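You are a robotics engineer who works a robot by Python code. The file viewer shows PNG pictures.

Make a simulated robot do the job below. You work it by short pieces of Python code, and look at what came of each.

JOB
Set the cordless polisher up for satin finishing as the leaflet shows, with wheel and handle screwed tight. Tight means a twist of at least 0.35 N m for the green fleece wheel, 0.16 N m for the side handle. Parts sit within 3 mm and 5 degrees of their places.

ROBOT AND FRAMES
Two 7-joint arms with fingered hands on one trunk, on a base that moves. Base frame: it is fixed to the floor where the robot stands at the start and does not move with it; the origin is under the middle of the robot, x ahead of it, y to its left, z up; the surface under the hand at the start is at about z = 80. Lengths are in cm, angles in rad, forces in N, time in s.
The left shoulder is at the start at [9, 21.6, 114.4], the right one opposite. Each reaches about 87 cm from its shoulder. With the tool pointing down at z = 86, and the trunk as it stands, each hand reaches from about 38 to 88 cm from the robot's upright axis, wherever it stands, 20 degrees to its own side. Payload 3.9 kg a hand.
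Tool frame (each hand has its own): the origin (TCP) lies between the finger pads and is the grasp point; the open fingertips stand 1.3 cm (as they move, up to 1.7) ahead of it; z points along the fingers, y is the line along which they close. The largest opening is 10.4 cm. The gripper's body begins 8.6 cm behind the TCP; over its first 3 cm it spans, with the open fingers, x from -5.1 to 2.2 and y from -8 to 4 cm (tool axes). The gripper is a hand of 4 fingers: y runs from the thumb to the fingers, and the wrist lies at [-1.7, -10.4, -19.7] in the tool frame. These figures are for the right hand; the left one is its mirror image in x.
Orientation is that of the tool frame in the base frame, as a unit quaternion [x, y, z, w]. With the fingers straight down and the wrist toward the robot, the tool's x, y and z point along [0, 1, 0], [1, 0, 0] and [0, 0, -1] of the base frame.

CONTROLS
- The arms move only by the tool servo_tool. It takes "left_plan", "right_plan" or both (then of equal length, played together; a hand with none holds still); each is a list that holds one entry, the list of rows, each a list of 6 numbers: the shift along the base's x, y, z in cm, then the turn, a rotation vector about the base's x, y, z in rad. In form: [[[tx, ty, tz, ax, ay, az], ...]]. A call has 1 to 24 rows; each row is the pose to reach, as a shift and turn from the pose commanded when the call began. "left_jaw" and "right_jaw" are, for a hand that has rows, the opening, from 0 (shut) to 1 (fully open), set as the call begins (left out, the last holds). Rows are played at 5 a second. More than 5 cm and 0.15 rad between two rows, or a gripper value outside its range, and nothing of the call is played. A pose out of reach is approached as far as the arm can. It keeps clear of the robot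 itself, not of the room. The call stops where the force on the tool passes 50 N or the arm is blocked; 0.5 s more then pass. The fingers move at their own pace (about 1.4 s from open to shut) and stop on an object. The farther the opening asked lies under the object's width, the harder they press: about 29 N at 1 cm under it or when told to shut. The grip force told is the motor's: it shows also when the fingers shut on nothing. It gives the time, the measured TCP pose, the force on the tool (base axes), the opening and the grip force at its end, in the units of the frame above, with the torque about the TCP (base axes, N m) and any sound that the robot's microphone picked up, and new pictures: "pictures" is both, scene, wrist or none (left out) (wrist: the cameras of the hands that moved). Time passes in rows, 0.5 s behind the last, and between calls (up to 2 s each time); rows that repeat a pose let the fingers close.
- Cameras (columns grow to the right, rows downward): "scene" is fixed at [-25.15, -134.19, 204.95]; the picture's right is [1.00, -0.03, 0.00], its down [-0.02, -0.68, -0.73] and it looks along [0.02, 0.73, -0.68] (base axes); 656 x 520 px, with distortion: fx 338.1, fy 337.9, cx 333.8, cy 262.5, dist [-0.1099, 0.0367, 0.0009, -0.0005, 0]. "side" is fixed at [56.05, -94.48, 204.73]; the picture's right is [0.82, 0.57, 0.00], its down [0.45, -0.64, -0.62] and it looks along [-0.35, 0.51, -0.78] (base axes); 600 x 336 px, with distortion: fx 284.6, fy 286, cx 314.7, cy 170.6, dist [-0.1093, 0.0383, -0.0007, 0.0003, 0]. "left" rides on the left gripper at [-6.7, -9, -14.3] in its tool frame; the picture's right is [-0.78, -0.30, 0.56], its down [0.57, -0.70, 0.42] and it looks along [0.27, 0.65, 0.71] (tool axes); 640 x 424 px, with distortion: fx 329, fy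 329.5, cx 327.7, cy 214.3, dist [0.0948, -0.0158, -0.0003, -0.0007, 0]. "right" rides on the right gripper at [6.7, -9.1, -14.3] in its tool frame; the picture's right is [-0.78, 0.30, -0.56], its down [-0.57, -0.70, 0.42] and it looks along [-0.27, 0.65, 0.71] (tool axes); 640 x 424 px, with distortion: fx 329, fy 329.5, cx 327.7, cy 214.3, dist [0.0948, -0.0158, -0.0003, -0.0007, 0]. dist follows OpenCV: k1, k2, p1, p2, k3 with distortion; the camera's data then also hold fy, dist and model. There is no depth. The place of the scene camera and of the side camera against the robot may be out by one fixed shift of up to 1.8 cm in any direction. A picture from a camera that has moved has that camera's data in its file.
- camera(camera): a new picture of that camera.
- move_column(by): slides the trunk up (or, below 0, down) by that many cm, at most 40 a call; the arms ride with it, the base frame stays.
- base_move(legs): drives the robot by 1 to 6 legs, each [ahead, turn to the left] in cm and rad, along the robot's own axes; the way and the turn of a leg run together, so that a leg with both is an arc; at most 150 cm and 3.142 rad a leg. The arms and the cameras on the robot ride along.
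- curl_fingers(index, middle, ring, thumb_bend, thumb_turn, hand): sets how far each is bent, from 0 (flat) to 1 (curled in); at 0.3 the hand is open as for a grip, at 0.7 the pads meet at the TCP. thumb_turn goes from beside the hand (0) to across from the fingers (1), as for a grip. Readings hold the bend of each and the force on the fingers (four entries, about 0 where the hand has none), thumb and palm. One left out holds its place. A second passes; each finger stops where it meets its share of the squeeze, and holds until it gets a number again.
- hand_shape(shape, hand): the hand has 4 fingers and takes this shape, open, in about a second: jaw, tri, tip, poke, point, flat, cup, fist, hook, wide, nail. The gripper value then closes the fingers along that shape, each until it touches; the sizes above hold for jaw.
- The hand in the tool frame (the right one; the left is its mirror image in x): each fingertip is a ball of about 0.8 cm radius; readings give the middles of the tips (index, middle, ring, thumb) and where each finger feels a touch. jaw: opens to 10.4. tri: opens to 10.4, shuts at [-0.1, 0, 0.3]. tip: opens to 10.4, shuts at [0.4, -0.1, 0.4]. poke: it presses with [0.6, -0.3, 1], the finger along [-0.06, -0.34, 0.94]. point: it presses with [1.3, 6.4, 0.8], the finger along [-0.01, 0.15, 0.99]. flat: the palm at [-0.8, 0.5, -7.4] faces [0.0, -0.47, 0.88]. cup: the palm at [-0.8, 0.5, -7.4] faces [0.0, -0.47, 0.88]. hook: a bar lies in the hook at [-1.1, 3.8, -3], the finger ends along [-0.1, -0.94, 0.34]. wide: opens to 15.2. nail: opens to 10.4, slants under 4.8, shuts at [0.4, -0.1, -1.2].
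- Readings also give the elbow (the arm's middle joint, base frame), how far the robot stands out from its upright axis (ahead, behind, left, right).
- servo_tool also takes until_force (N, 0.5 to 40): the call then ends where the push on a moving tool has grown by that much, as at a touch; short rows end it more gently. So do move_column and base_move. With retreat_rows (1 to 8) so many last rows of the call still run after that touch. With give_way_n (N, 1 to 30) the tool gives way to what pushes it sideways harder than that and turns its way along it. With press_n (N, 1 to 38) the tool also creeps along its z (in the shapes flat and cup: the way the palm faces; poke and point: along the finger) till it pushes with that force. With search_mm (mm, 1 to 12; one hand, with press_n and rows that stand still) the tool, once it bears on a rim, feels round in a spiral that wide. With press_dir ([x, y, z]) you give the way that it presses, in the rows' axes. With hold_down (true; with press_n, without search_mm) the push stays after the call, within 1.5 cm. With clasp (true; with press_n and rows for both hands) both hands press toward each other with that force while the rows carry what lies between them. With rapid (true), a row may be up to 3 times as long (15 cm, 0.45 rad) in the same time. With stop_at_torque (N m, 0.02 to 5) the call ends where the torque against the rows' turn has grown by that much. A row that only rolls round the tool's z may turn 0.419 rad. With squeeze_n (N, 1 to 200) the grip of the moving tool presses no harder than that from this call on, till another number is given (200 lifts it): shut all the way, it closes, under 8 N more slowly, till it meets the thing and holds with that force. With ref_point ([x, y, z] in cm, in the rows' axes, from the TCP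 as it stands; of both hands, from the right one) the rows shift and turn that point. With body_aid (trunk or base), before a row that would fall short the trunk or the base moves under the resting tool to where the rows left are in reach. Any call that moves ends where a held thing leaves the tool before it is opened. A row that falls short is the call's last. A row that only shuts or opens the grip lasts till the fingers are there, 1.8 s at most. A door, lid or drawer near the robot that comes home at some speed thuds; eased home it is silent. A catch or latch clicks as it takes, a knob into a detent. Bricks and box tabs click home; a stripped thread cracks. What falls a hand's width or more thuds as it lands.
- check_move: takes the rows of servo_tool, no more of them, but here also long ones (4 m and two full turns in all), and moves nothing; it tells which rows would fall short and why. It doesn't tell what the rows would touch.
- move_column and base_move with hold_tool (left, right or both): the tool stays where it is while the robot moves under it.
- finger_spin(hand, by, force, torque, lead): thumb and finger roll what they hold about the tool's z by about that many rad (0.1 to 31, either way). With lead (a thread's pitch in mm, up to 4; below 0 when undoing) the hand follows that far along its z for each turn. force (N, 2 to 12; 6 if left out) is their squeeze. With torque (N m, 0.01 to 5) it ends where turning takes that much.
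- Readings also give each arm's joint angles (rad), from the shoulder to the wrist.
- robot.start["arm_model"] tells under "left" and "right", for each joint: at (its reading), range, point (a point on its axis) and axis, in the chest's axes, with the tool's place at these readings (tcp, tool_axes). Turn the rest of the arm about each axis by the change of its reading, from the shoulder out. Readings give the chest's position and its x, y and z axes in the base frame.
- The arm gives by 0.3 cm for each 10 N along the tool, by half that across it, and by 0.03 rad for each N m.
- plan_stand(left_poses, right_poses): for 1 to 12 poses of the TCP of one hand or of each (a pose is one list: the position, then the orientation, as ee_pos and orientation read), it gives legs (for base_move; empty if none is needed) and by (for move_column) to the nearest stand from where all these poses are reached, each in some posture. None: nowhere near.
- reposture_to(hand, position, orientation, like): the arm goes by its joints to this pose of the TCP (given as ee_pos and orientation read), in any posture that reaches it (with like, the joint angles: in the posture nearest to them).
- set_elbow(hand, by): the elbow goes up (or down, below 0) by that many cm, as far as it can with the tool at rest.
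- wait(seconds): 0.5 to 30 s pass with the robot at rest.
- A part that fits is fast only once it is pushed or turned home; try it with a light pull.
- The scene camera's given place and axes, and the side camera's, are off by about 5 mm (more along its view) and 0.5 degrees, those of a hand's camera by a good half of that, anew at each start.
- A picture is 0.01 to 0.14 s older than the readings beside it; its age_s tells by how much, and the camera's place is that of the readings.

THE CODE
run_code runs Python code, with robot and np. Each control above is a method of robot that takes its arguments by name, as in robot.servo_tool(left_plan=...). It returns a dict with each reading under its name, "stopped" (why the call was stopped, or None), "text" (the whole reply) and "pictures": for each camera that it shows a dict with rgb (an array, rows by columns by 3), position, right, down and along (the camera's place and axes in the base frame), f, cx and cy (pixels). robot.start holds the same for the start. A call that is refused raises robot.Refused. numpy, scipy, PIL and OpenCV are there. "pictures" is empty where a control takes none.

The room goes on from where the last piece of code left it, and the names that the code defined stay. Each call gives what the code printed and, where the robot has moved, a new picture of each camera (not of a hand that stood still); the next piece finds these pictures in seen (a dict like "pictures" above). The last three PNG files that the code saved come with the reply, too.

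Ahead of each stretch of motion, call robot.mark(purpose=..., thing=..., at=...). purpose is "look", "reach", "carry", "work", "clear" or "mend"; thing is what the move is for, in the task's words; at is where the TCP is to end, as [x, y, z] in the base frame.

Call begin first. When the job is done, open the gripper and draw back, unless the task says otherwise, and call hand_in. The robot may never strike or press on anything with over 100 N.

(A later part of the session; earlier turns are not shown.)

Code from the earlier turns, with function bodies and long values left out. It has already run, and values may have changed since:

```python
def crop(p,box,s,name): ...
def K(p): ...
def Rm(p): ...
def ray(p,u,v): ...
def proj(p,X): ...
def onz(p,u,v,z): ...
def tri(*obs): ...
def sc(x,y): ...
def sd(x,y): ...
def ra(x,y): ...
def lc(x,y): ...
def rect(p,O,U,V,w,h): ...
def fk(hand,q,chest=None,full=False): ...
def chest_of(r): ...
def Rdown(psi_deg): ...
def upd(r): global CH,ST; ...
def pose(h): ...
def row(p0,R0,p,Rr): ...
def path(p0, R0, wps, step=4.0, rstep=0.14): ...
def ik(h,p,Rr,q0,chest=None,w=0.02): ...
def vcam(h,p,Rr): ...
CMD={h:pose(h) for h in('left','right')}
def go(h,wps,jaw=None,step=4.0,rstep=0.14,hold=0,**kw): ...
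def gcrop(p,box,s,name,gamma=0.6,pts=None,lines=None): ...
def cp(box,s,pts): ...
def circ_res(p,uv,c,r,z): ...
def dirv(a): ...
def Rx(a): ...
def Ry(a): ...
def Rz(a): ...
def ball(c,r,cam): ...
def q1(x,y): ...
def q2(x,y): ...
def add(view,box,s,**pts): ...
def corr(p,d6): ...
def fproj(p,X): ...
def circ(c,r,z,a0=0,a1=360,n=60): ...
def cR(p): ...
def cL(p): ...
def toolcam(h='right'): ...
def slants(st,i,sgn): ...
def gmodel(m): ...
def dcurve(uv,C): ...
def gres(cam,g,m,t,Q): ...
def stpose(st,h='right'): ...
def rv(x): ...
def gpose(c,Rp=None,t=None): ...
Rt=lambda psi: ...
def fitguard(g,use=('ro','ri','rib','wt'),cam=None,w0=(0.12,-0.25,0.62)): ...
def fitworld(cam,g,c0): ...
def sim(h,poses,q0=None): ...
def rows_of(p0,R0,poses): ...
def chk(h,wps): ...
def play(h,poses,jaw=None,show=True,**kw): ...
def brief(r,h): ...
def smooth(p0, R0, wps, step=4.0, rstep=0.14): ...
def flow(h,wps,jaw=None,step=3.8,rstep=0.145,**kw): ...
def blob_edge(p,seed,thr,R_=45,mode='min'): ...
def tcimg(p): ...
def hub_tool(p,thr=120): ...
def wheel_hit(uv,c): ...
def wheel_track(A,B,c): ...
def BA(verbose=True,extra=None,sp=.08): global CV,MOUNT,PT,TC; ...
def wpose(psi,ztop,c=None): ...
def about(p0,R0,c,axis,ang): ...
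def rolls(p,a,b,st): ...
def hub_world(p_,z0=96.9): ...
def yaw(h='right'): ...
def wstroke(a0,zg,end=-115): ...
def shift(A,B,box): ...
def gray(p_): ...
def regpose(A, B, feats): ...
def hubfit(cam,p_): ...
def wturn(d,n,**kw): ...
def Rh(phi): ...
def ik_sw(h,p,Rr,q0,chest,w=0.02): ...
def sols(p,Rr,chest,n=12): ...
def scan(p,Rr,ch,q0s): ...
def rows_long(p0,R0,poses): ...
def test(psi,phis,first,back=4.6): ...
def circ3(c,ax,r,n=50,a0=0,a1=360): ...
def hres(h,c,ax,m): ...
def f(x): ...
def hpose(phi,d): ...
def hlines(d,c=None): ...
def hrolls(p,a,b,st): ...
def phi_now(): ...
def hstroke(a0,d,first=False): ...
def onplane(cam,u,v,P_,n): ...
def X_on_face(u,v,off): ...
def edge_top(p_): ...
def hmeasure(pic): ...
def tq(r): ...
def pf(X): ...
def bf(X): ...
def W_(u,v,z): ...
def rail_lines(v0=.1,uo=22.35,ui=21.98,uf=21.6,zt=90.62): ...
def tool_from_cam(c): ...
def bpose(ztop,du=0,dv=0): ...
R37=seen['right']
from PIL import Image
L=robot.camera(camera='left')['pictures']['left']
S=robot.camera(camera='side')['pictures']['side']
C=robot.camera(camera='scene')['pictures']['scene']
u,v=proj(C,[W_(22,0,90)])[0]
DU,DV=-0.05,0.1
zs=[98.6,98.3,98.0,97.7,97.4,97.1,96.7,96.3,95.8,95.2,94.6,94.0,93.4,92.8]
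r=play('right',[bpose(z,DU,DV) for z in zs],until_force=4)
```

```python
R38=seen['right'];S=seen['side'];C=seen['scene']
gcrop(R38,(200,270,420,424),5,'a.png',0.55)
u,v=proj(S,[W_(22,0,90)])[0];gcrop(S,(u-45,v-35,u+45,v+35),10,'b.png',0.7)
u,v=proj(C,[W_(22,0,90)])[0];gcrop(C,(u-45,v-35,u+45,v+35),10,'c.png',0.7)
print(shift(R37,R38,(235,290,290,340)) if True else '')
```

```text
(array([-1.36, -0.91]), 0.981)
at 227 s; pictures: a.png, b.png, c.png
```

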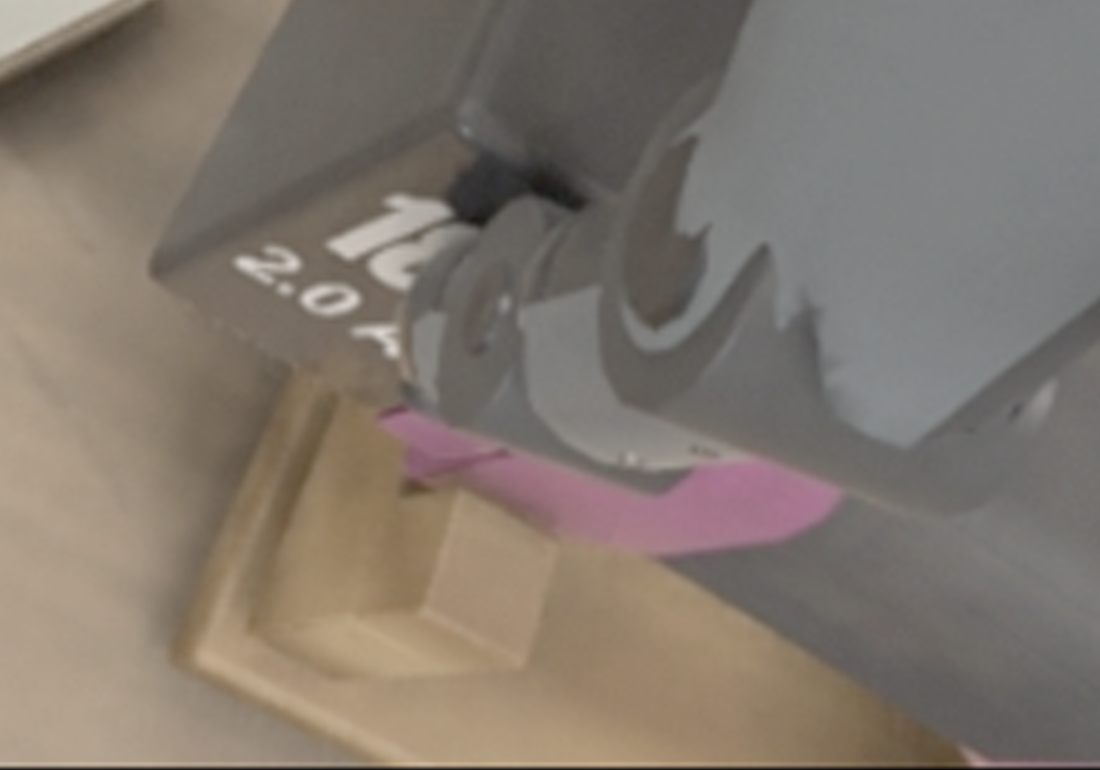

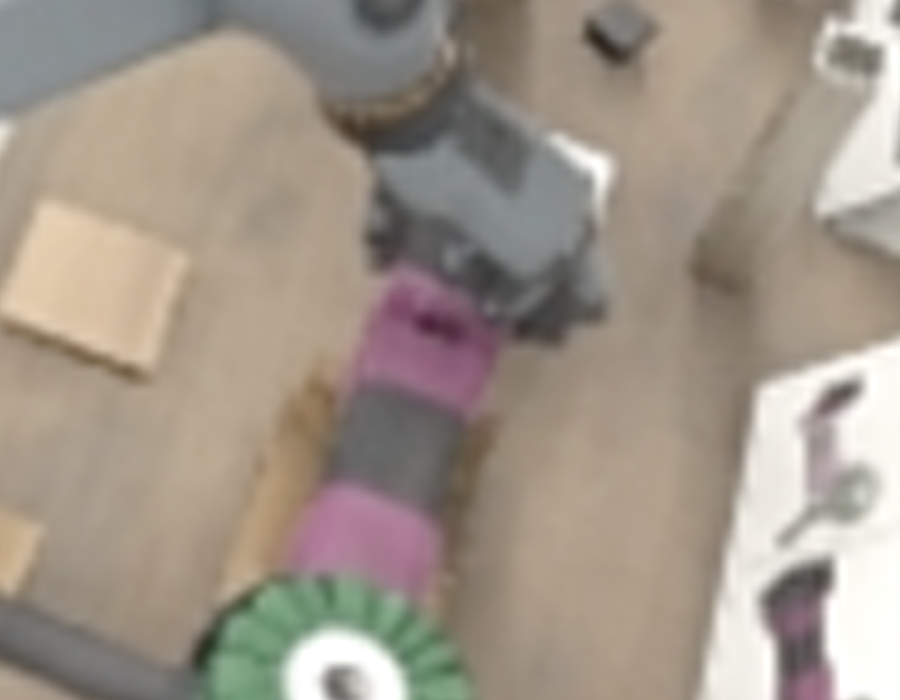

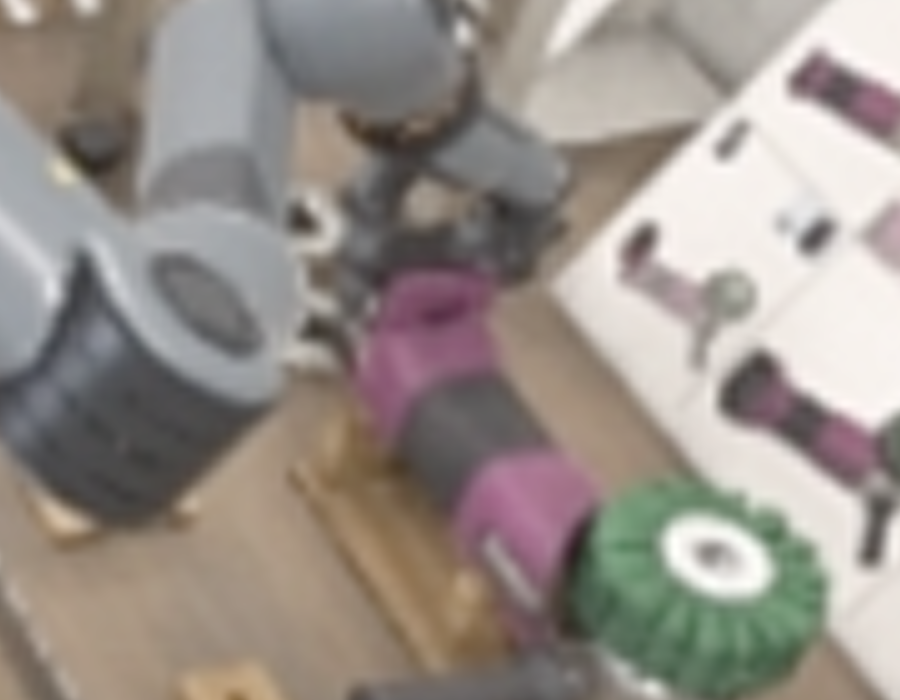

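```python
CMD['right']=bpose(93.5,DU,DV)
DU=0.0
robot.mark(purpose='work',thing='battery',at=[float(x) for x in bpose(91.3,DU,DV)[0]])
zs=[93.1,92.7,92.3,92.0,91.75,91.5,91.3,91.1,90.9,90.7,90.5,90.3]
r=play('right',[bpose(z,DU,DV) for z in zs],until_force=22)
print([l for l in r['text'].split('\n') if 'heard' in l or 'stopped' in l])
print(pf(pose('right')[0]), pf(bpose(91.4,DU,DV)[0]))
```

```text
{'clock': 229.5, 'stopped': None, 'ee_pos': [55.52, -13.8, 89.85], 'force': [0.1, -0.1, 14.5], 'wrist_torque': [-0.05, 0.14, -0.02], 'opening': 4.63, 'grasp_force': 27.9, 'finger forces': [13.8, 14.1, 0.0, 0.1, 28.4, 0.0], 'joint angles': [0.756, 1.105, -1.178, 2.087, 0.482, -1.045, 1.213], 'elbow': [24.29, -44.74, 114.23]}
  yaw 9.7 z [0.015, -0.004, -1.0]
  | right_touch: [[1.01, 2.92, 0.4], [-1.11, 2.93, 0.39], -, [-0.03, -2.94, 0.25]]
  | right joints allow a turn about the tool's z of: [1.92, -3.84]
  | heard: snap
['heard: snap']
[24.22  0.3  89.85] [24.26  0.17 89.76]
at 230 s; pictures: scene, right, side
```

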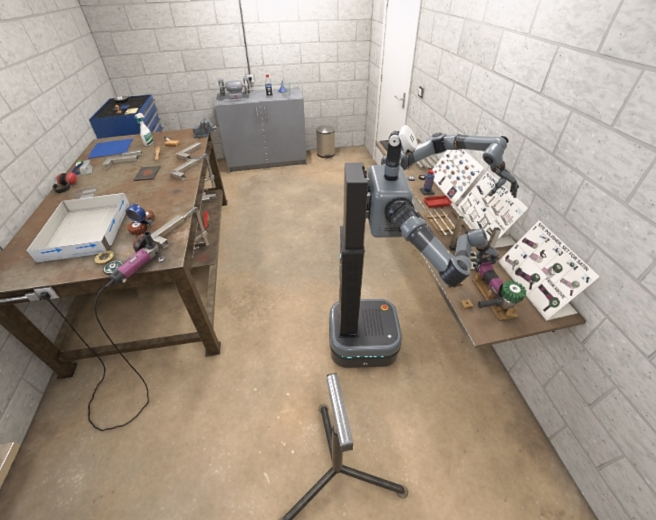

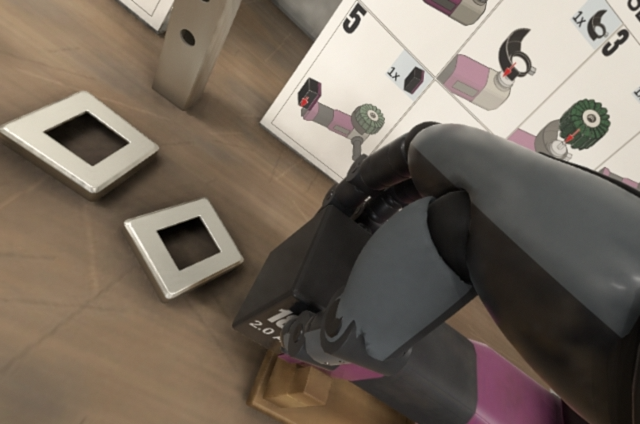

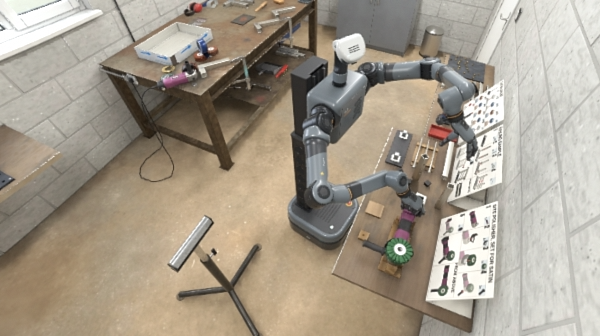

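```python
R39=seen['right'];S39=seen['side'];C39=seen['scene']
robot.mark(purpose='work',thing='battery',at=[55.4,-13.8,90.1])
zs=[90.65,91.0,91.3,91.55,91.7,91.7,91.7]
r=play('right',[bpose(z,DU,DV) for z in zs])
print([l for l in r['text'].split('\n') if 'heard' in l or 'stopped' in l or 'force' in l])
R40=robot.camera(camera='right')['pictures']['right']
gcrop(R39,(200,270,520,424),4,'a.png',0.55);gcrop(R40,(200,270,520,424),4,'b.png',0.55)
for nm,b in (('batt',(235,290,290,340)),('body',(420,340,500,400)),('cradle',(245,360,330,415)),('sq',(120,195,250,305))):
    print(nm,shift(R39,R40,b))
```

```text
{'clock': 231.0, 'stopped': None, 'ee_pos': [55.52, -13.83, 90.02], 'force': [-0.9, 1.1, -7.9], 'wrist_torque': [0.03, -0.04, 0.03], 'opening': 4.58, 'grasp_force': 27.7, 'finger forces': [13.5, 13.0, 0.0, 0.0, 26.9, 0.0], 'joint angles': [0.757, 1.112, -1.171, 2.1, 0.499, -1.054, 1.208], 'elbow': [24.42, -44.62, 114.74]}
  yaw 9.6 z [0.007, -0.001, -1.0]
  | right_mean force: [-0.41, 1.03, -7.54]
  | right_touch: [[0.95, 2.89, 0.38], [-1.1, 2.94, 0.42], -, [-0.01, -2.83, 0.28]]
  | right joints allow a turn about the tool's z of: [1.92, -3.84]
['left_force: [0.3, -0.4, 0.0]', 'left_mean force: [0.08, -0.05, 0.14]', 'left_grasp_force: 0.1', 'left_finger forces: [0.1, 0.1, 0.0, 0.0, 0.0, 0.0]', 'right_force: [-0.9, 1.1, -7.9]', 'right_mean force: [-0.41, 1.03, -7.54]', 'right_grasp_force: 27.7', 'right_finger forces: [13.5, 13.0, 0.0, 0.0, 26.9, 0.0]']
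batt (array([-1.28, -0.13]), 0.976)
body (array([-2.97, -0.85]), 0.998)
cradle (array([-1.71, -1.49]), 0.985)
sq (array([-0.76, -0.66]), 0.998)
at 231 s; pictures: scene, side, a.png, b.png
```

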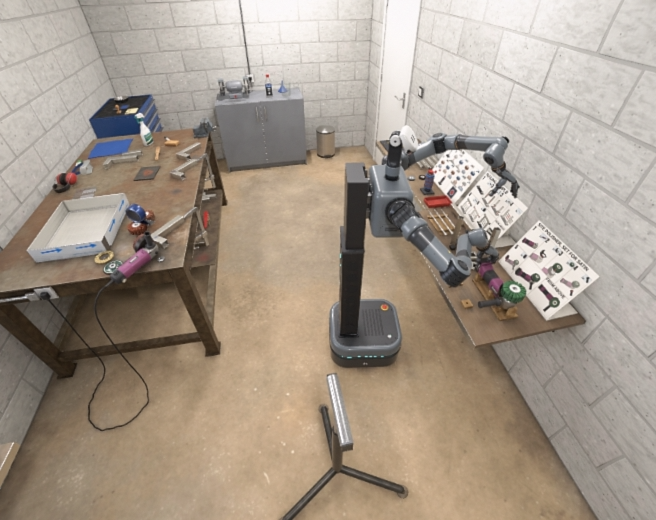

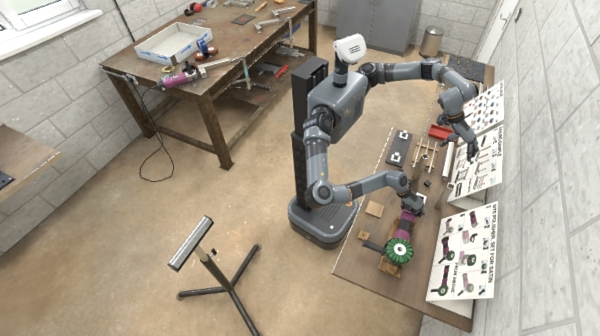

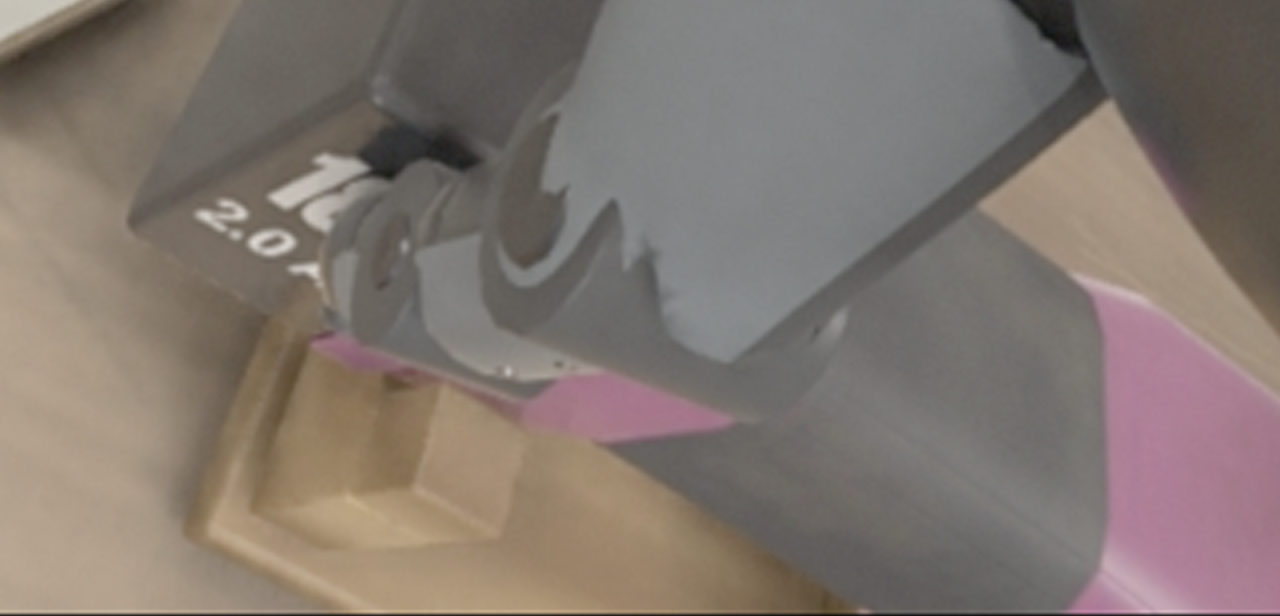

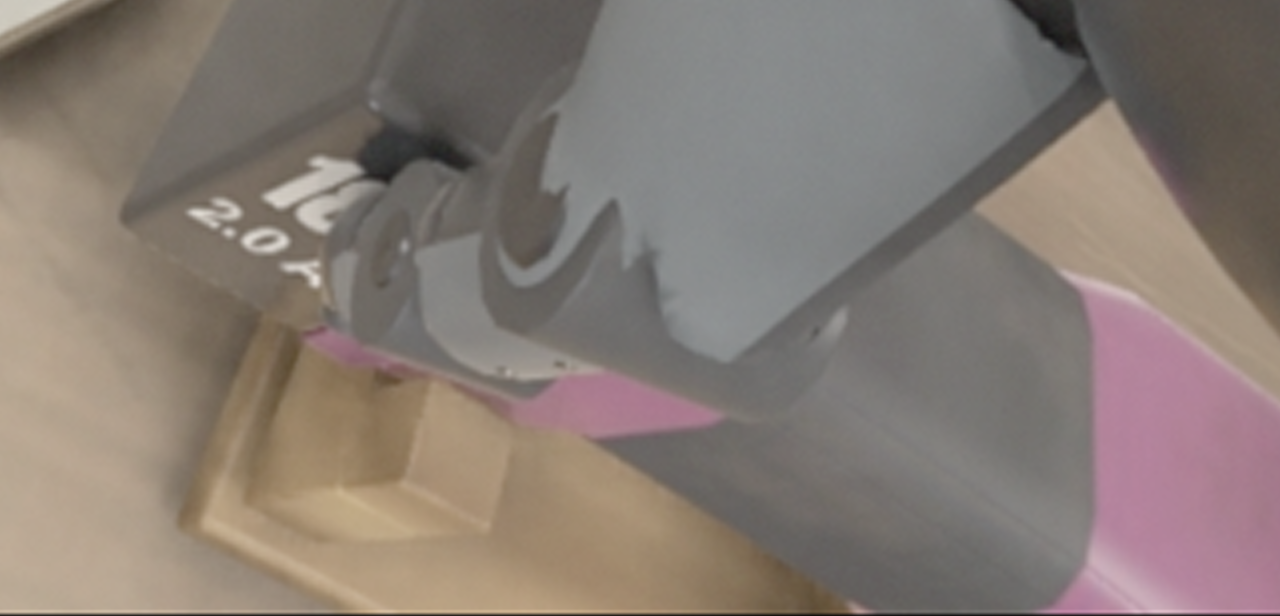

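```python
p0,R0=CMD['right']
def campose(p,R):
    d=dict(R40)
    Rt=pose('right')[1];pt=pose('right')[0]
    M=R@Rt.T
    d['position']=p+M@(np.array(R40['position'])-pt)
    for k in('right','down','along'): d[k]=M@np.array(R40[k])
    return d
pts=[W_(26,0,91.4),W_(21.6,-3,84),W_(0,0,96),W_(-5,0,95),np.array([45,-39.4,87.6])]
for e in ([44,-26,113],[46,-30,112],[44,-30,110],[47,-28,114],[43,-24,110]):
    print(e,np.round(proj(campose(np.array(e,float),R0),pts)).tolist())
wps=[(p0+[0,0,5],R0),(p0+[-1.5,-1.5,12],R0),(np.array([46,-29,112.]),R0)]
print(chk('right',wps))
```

```text
[44, -26, 113] [[174.0, 185.0], [178.0, 248.0], [368.0, 287.0], [391.0, 308.0], [290.0, 413.0]]
[46, -30, 112] [[130.0, 164.0], [140.0, 235.0], [345.0, 276.0], [370.0, 298.0], [258.0, 410.0]]
[44, -30, 110] [[149.0, 145.0], [157.0, 218.0], [361.0, 259.0], [386.0, 282.0], [276.0, 390.0]]
[47, -28, 114] [[136.0, 191.0], [144.0, 257.0], [343.0, 297.0], [368.0, 318.0], [258.0, 431.0]]
[43, -24, 110] [[202.0, 180.0], [203.0, 245.0], [397.0, 285.0], [420.0, 307.0], [320.0, 414.0]]
every row is in reach
at 231 s; pictures: scene, side
```

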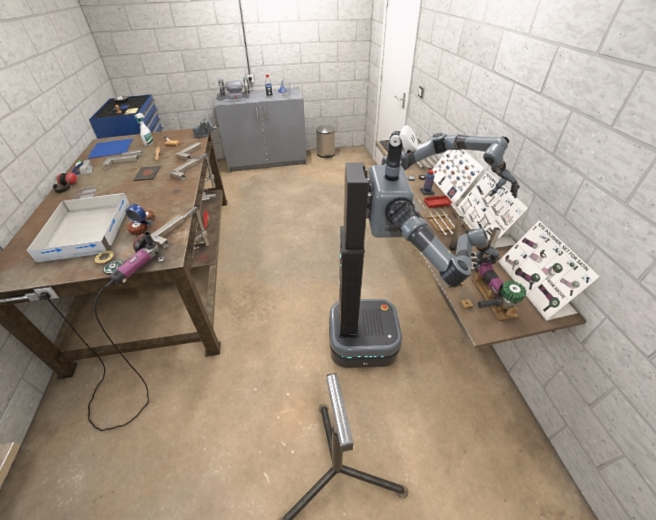

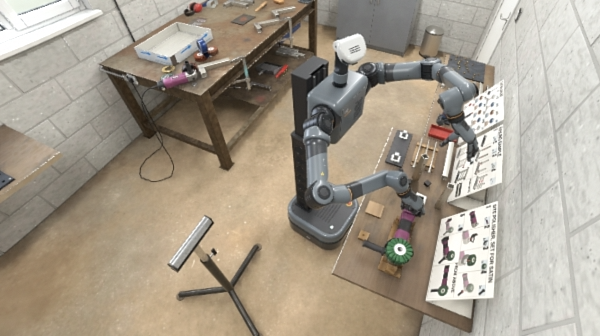

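```python
p0,R0=CMD['right']
end=np.array([46,-19,108.])
robot.mark(purpose='clear',thing='battery',at=[float(x) for x in end])
ps=[(p0,R0)]+smooth(p0,R0,[(p0+[0,0,4],R0),(p0+[-1.5,-0.8,10],R0),(end,R0)],3.2,0.14)
for p,_ in ps: print(np.round(p,1))
r=play('right',ps,jaw=1.0)
print([l for l in r['text'].split('\n') if 'heard' in l or 'stopped' in l])
R41=robot.camera(camera='right')['pictures']['right']
S=robot.camera(camera='side')['pictures']['side'];C=robot.camera(camera='scene')['pictures']['scene']
gcrop(R41,(100,130,420,424),3.5,'a.png',0.65)
u,v=proj(S,[W_(10,-3,90)])[0];gcrop(S,(u-55,v-45,u+55,v+45),9,'b.png',0.8)
u,v=proj(C,[W_(10,-3,90)])[0];gcrop(C,(u-55,v-45,u+55,v+45),9,'c.png',0.8)
```

```text
[ 55.4 -13.8  90.1]
[ 55.4 -13.8  93.2]
[ 55.1 -13.9  96.4]
[ 54.1 -14.5  99.5]
[ 52.9 -15.1 102. ]
[ 51.1 -16.1 104.3]
[ 48.8 -17.4 106.3]
[ 46. -19. 108.]
{'clock': 235.7, 'stopped': None, 'ee_pos': [46.03, -19.08, 108.09], 'force': [-0.2, 0.6, 0.1], 'wrist_torque': [0.02, 0.0, -0.01], 'opening': 10.27, 'grasp_force': 0.1, 'finger forces': [0.0, 0.0, 0.0, 0.0, 0.0, 0.0], 'joint angles': [0.321, 0.471, -0.168, 2.51, 0.468, -2.002, 0.497], 'elbow': [19.69, -34.31, 99.13]}
  yaw 9.5 z [0.002, -0.004, -1.0]
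  | right joints allow a turn about the tool's z of: [0.0, -4.014]
[]
at 236 s; pictures: scene, right, side, a.png, b.png, c.png
```

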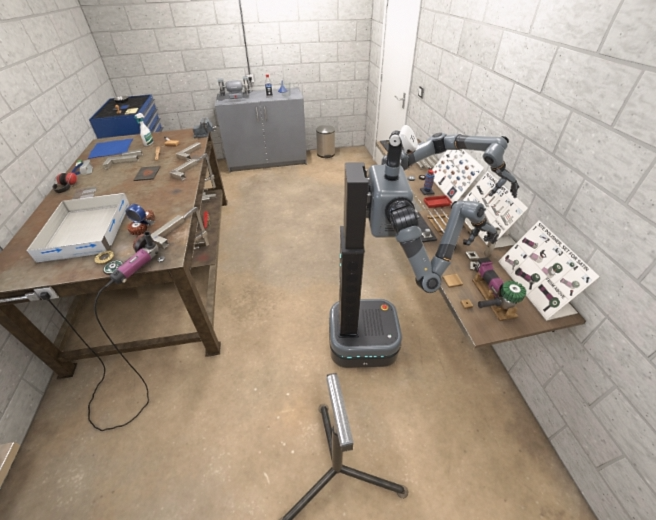

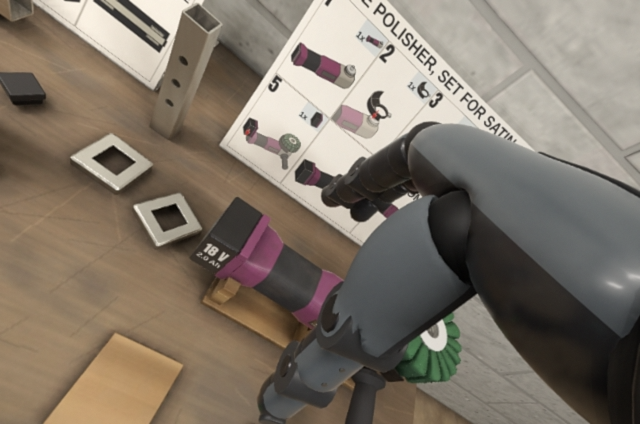

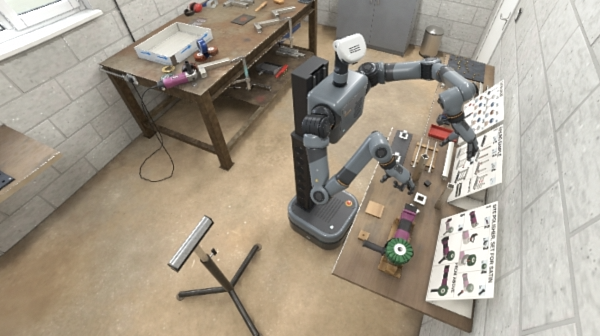

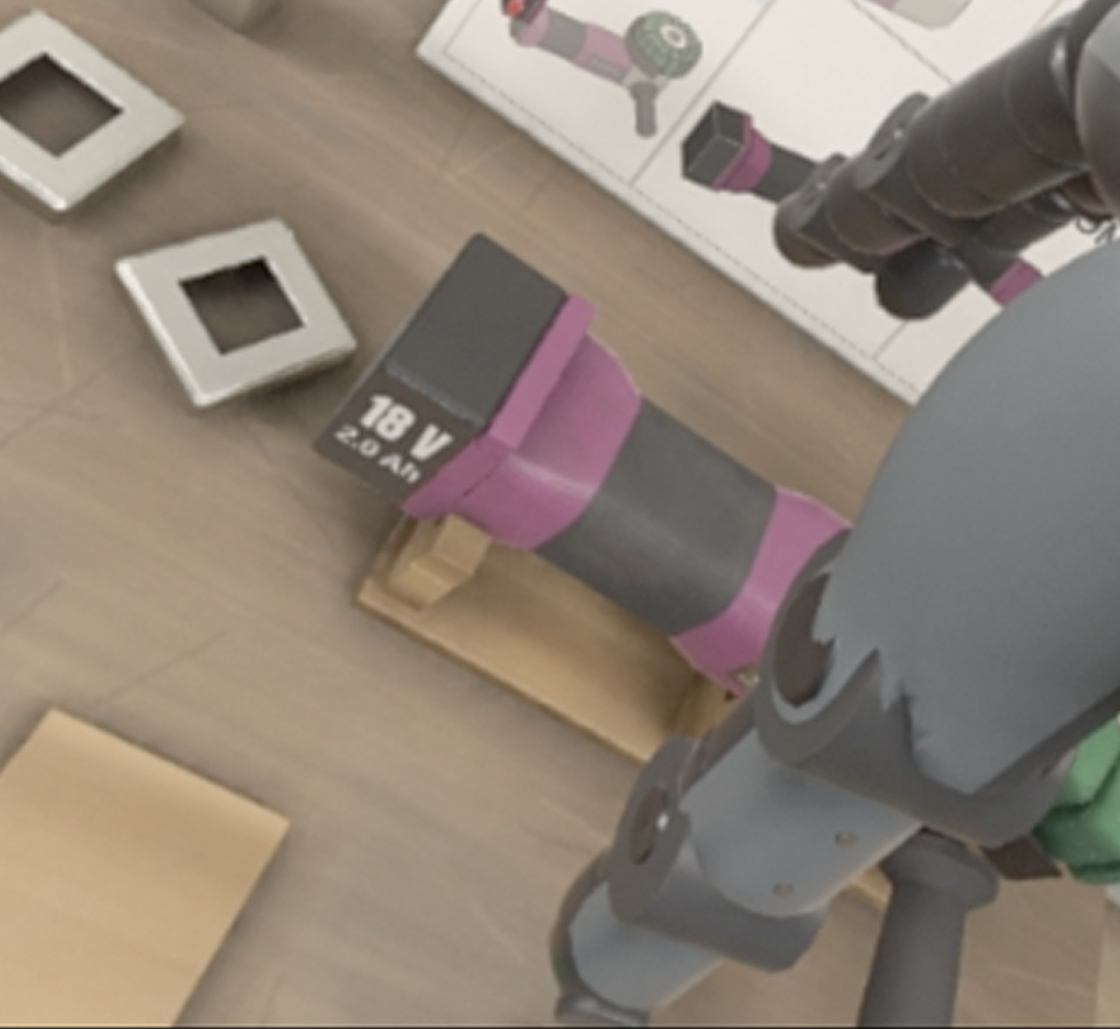

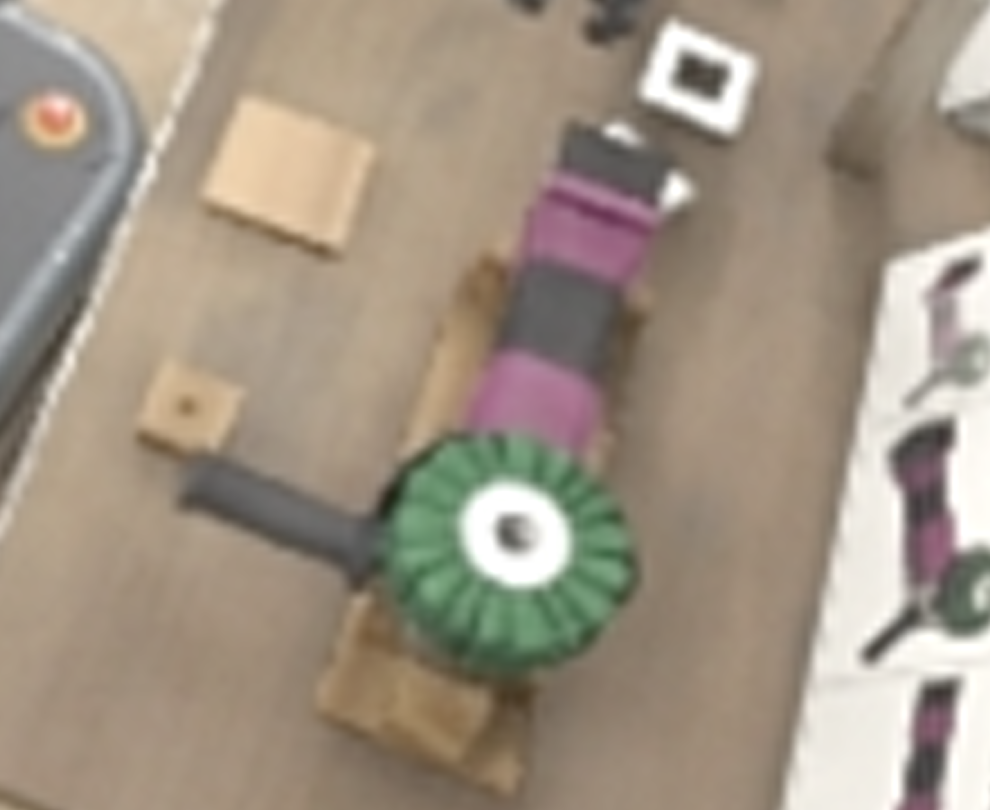

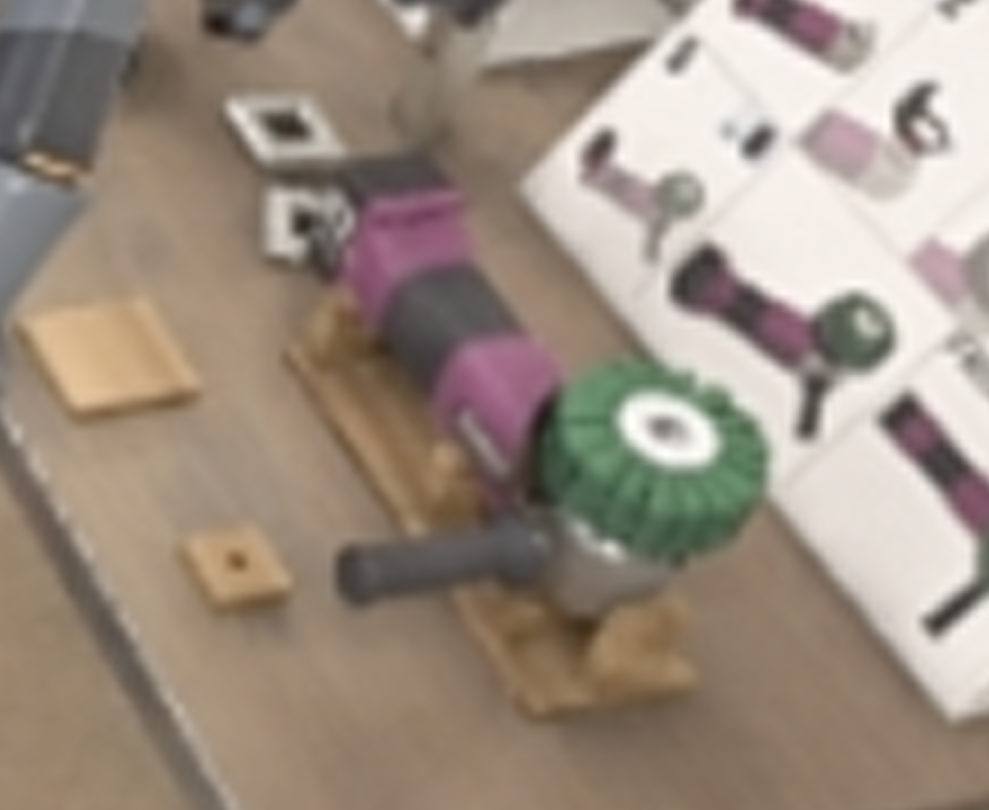

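```python
P=cR(R41)
def box(z0,z1):
    Q=[W_(21.62,0.17-2.85,z1),W_(21.62,0.17+2.85,z1),W_(26.0,0.17+2.85,z1),W_(26.0,0.17-2.85,z1),W_(21.62,0.17-2.85,z1),W_(21.62,0.17-2.85,z0),W_(26.0,0.17-2.85,z0),W_(26.0,0.17-2.85,z1)]
    return np.array(Q)
gcrop(P,(180,185,300,305),8,'a.png',0.55)
gcrop(P,(180,185,300,305),8,'b.png',0.55,lines=[box(83.85,91.35)])
gcrop(L,(480,90,640,250),6,'c.png',0.9)
```

```text
at 236 s; pictures: a.png, b.png, c.png
```

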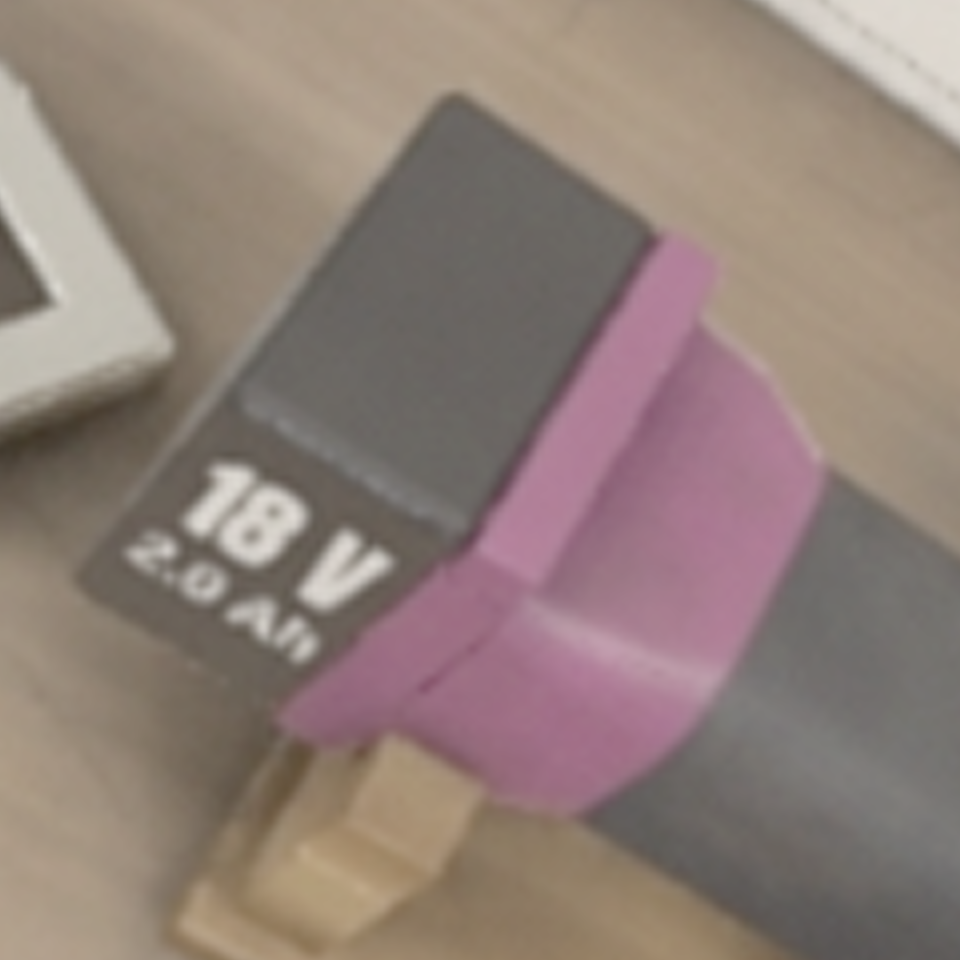

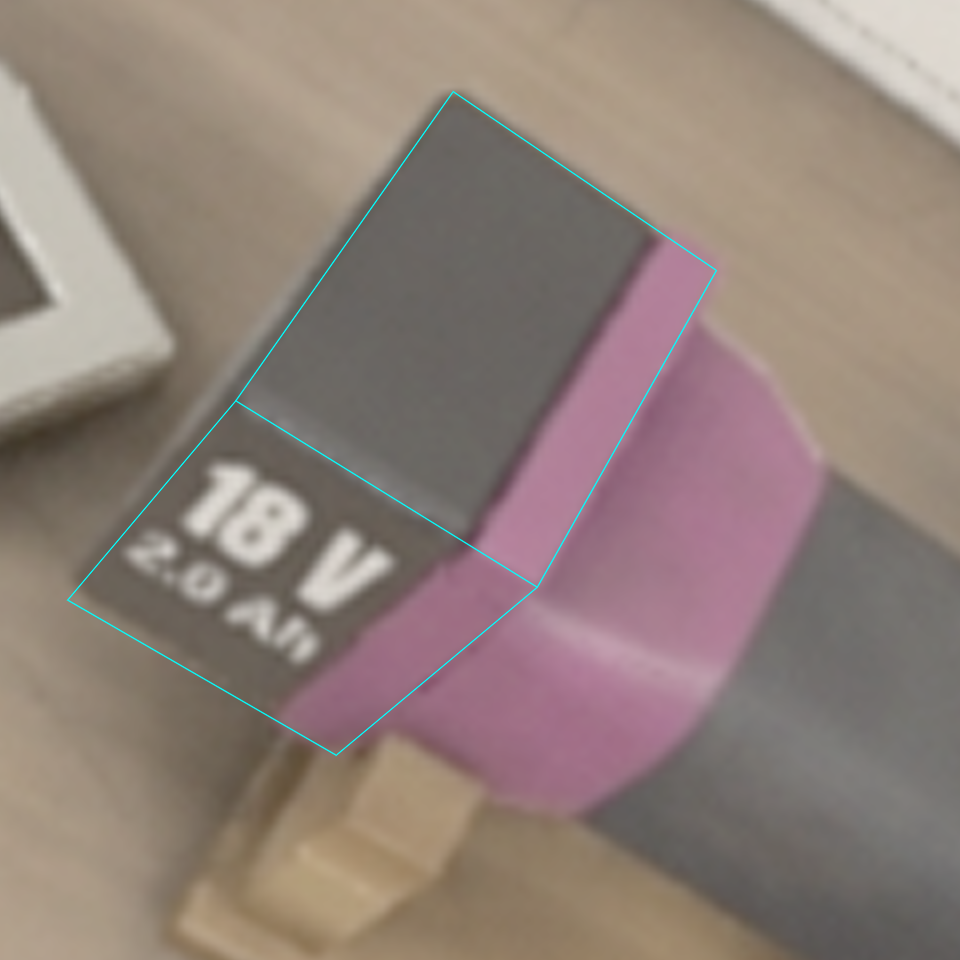

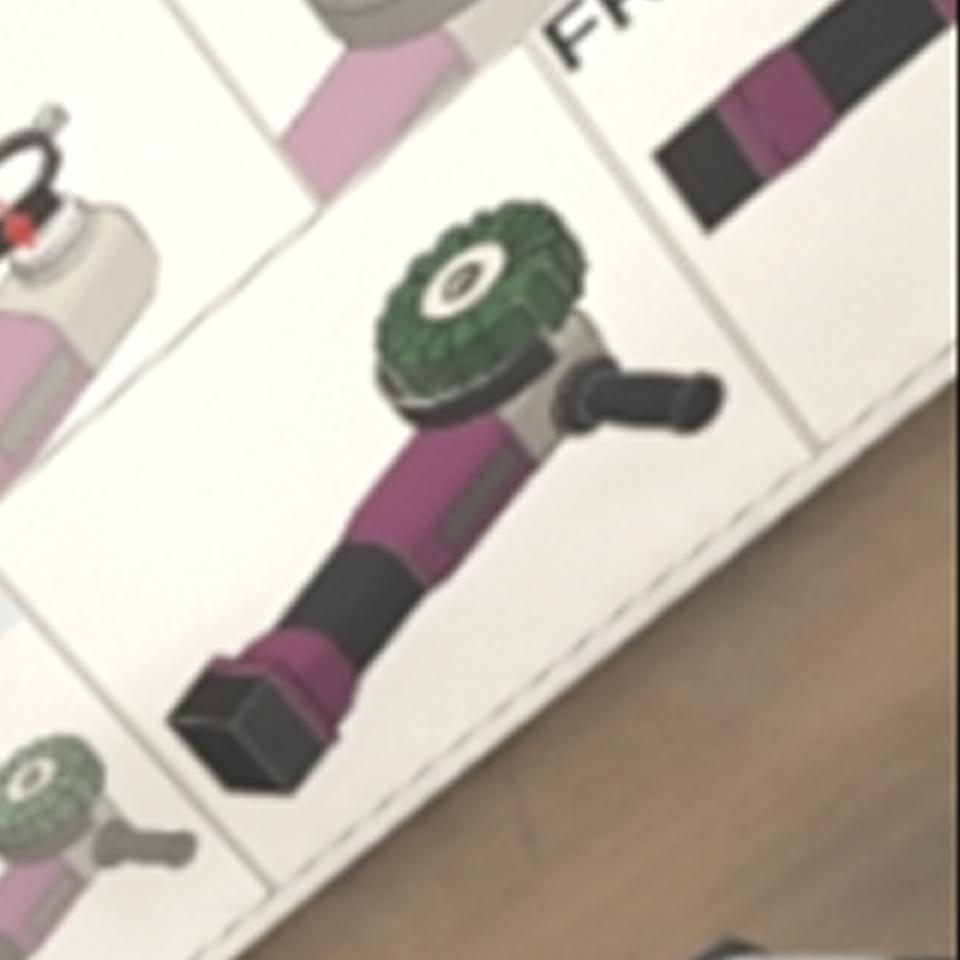

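```python
S0=robot.start['pictures'].get('side');C0=robot.start['pictures'].get('scene')
def pair(A,B,b,s,name):
    x0,y0,x1,y1=b
    a=np.hstack([A['rgb'][y0:y1,x0:x1],B['rgb'][y0:y1,x0:x1]])
    Image.fromarray(a).resize((a.shape[1]*s,a.shape[0]*s),Image.LANCZOS).save(name)
if S0 is not None: pair(S0,S,(325,90,510,330),4,'a.png')
if C0 is not None: pair(C0,C,(400,140,610,355),4,'b.png')
```

```text
at 236 s; pictures: a.png, b.png
```

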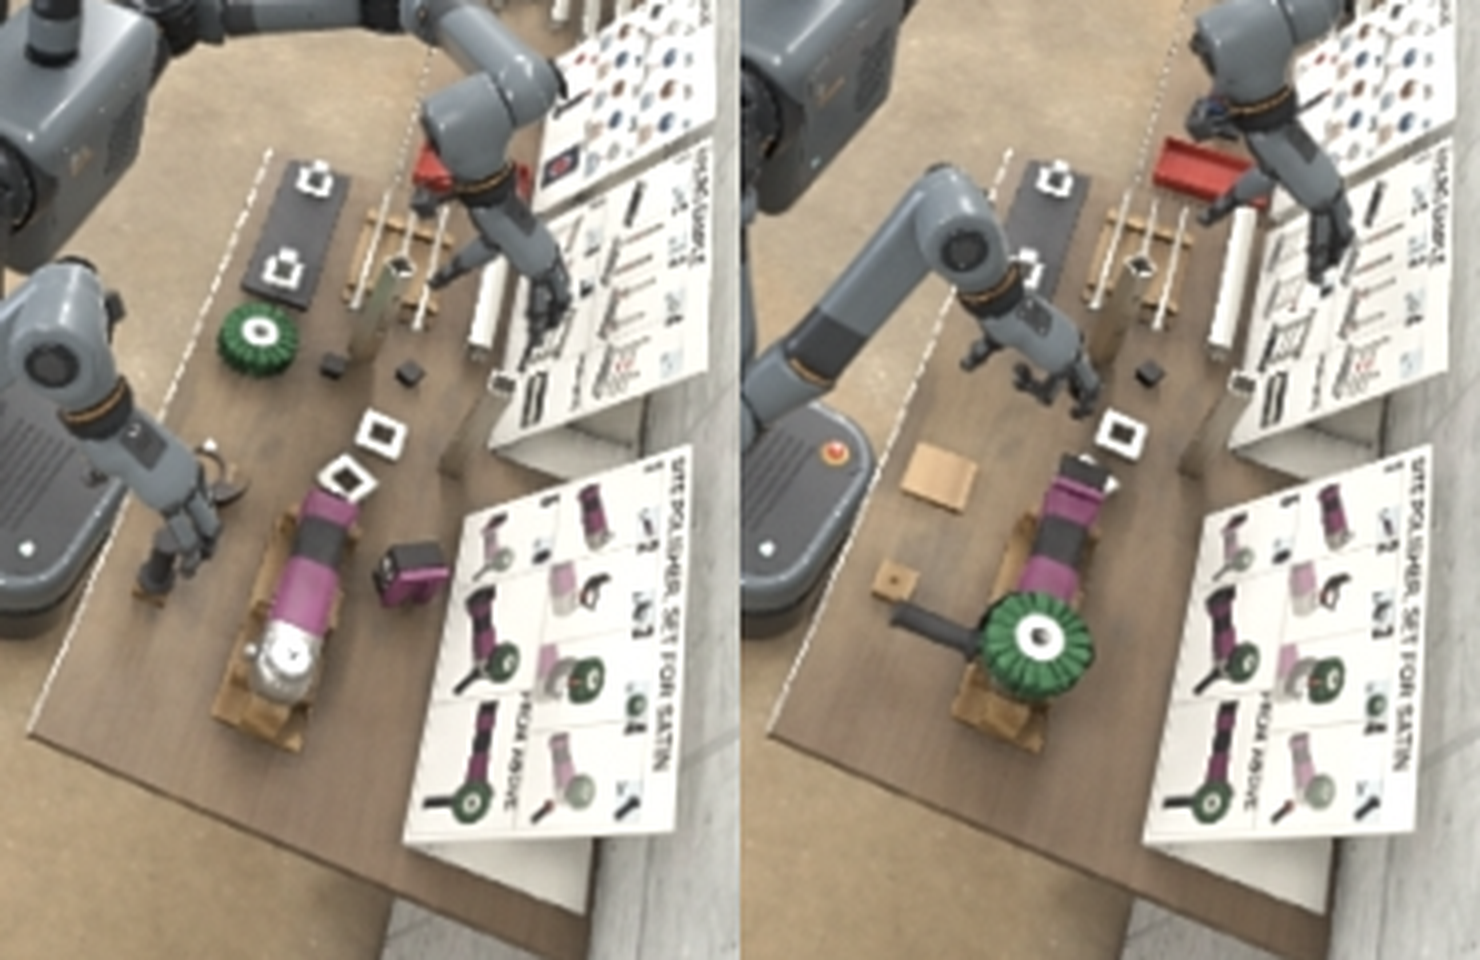

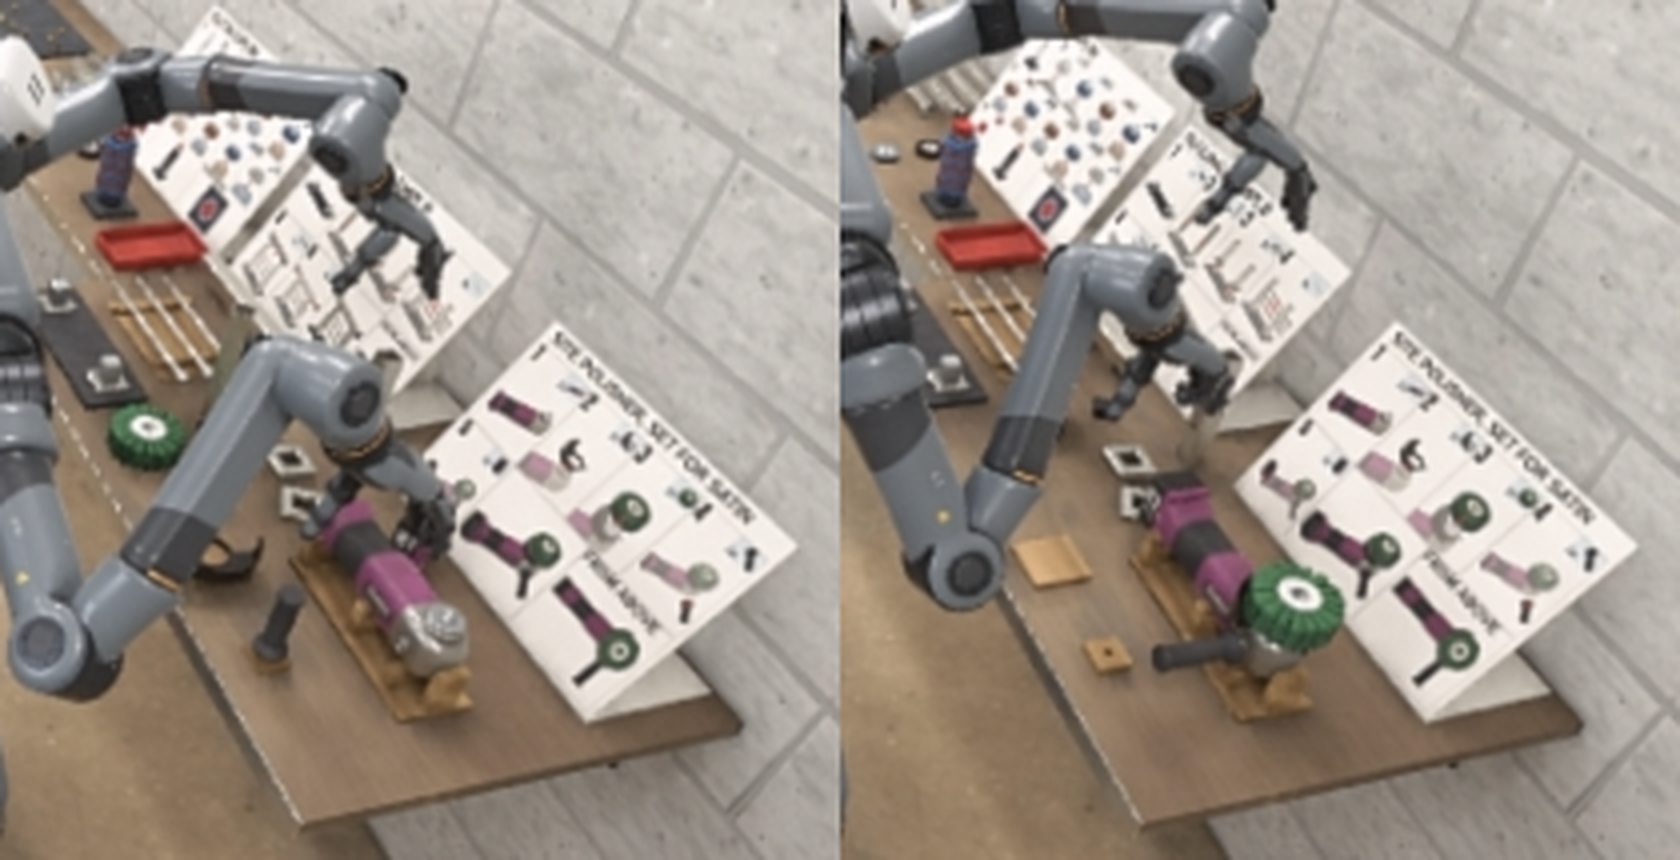

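Request:
hand_in()

```text
Handed in.
```

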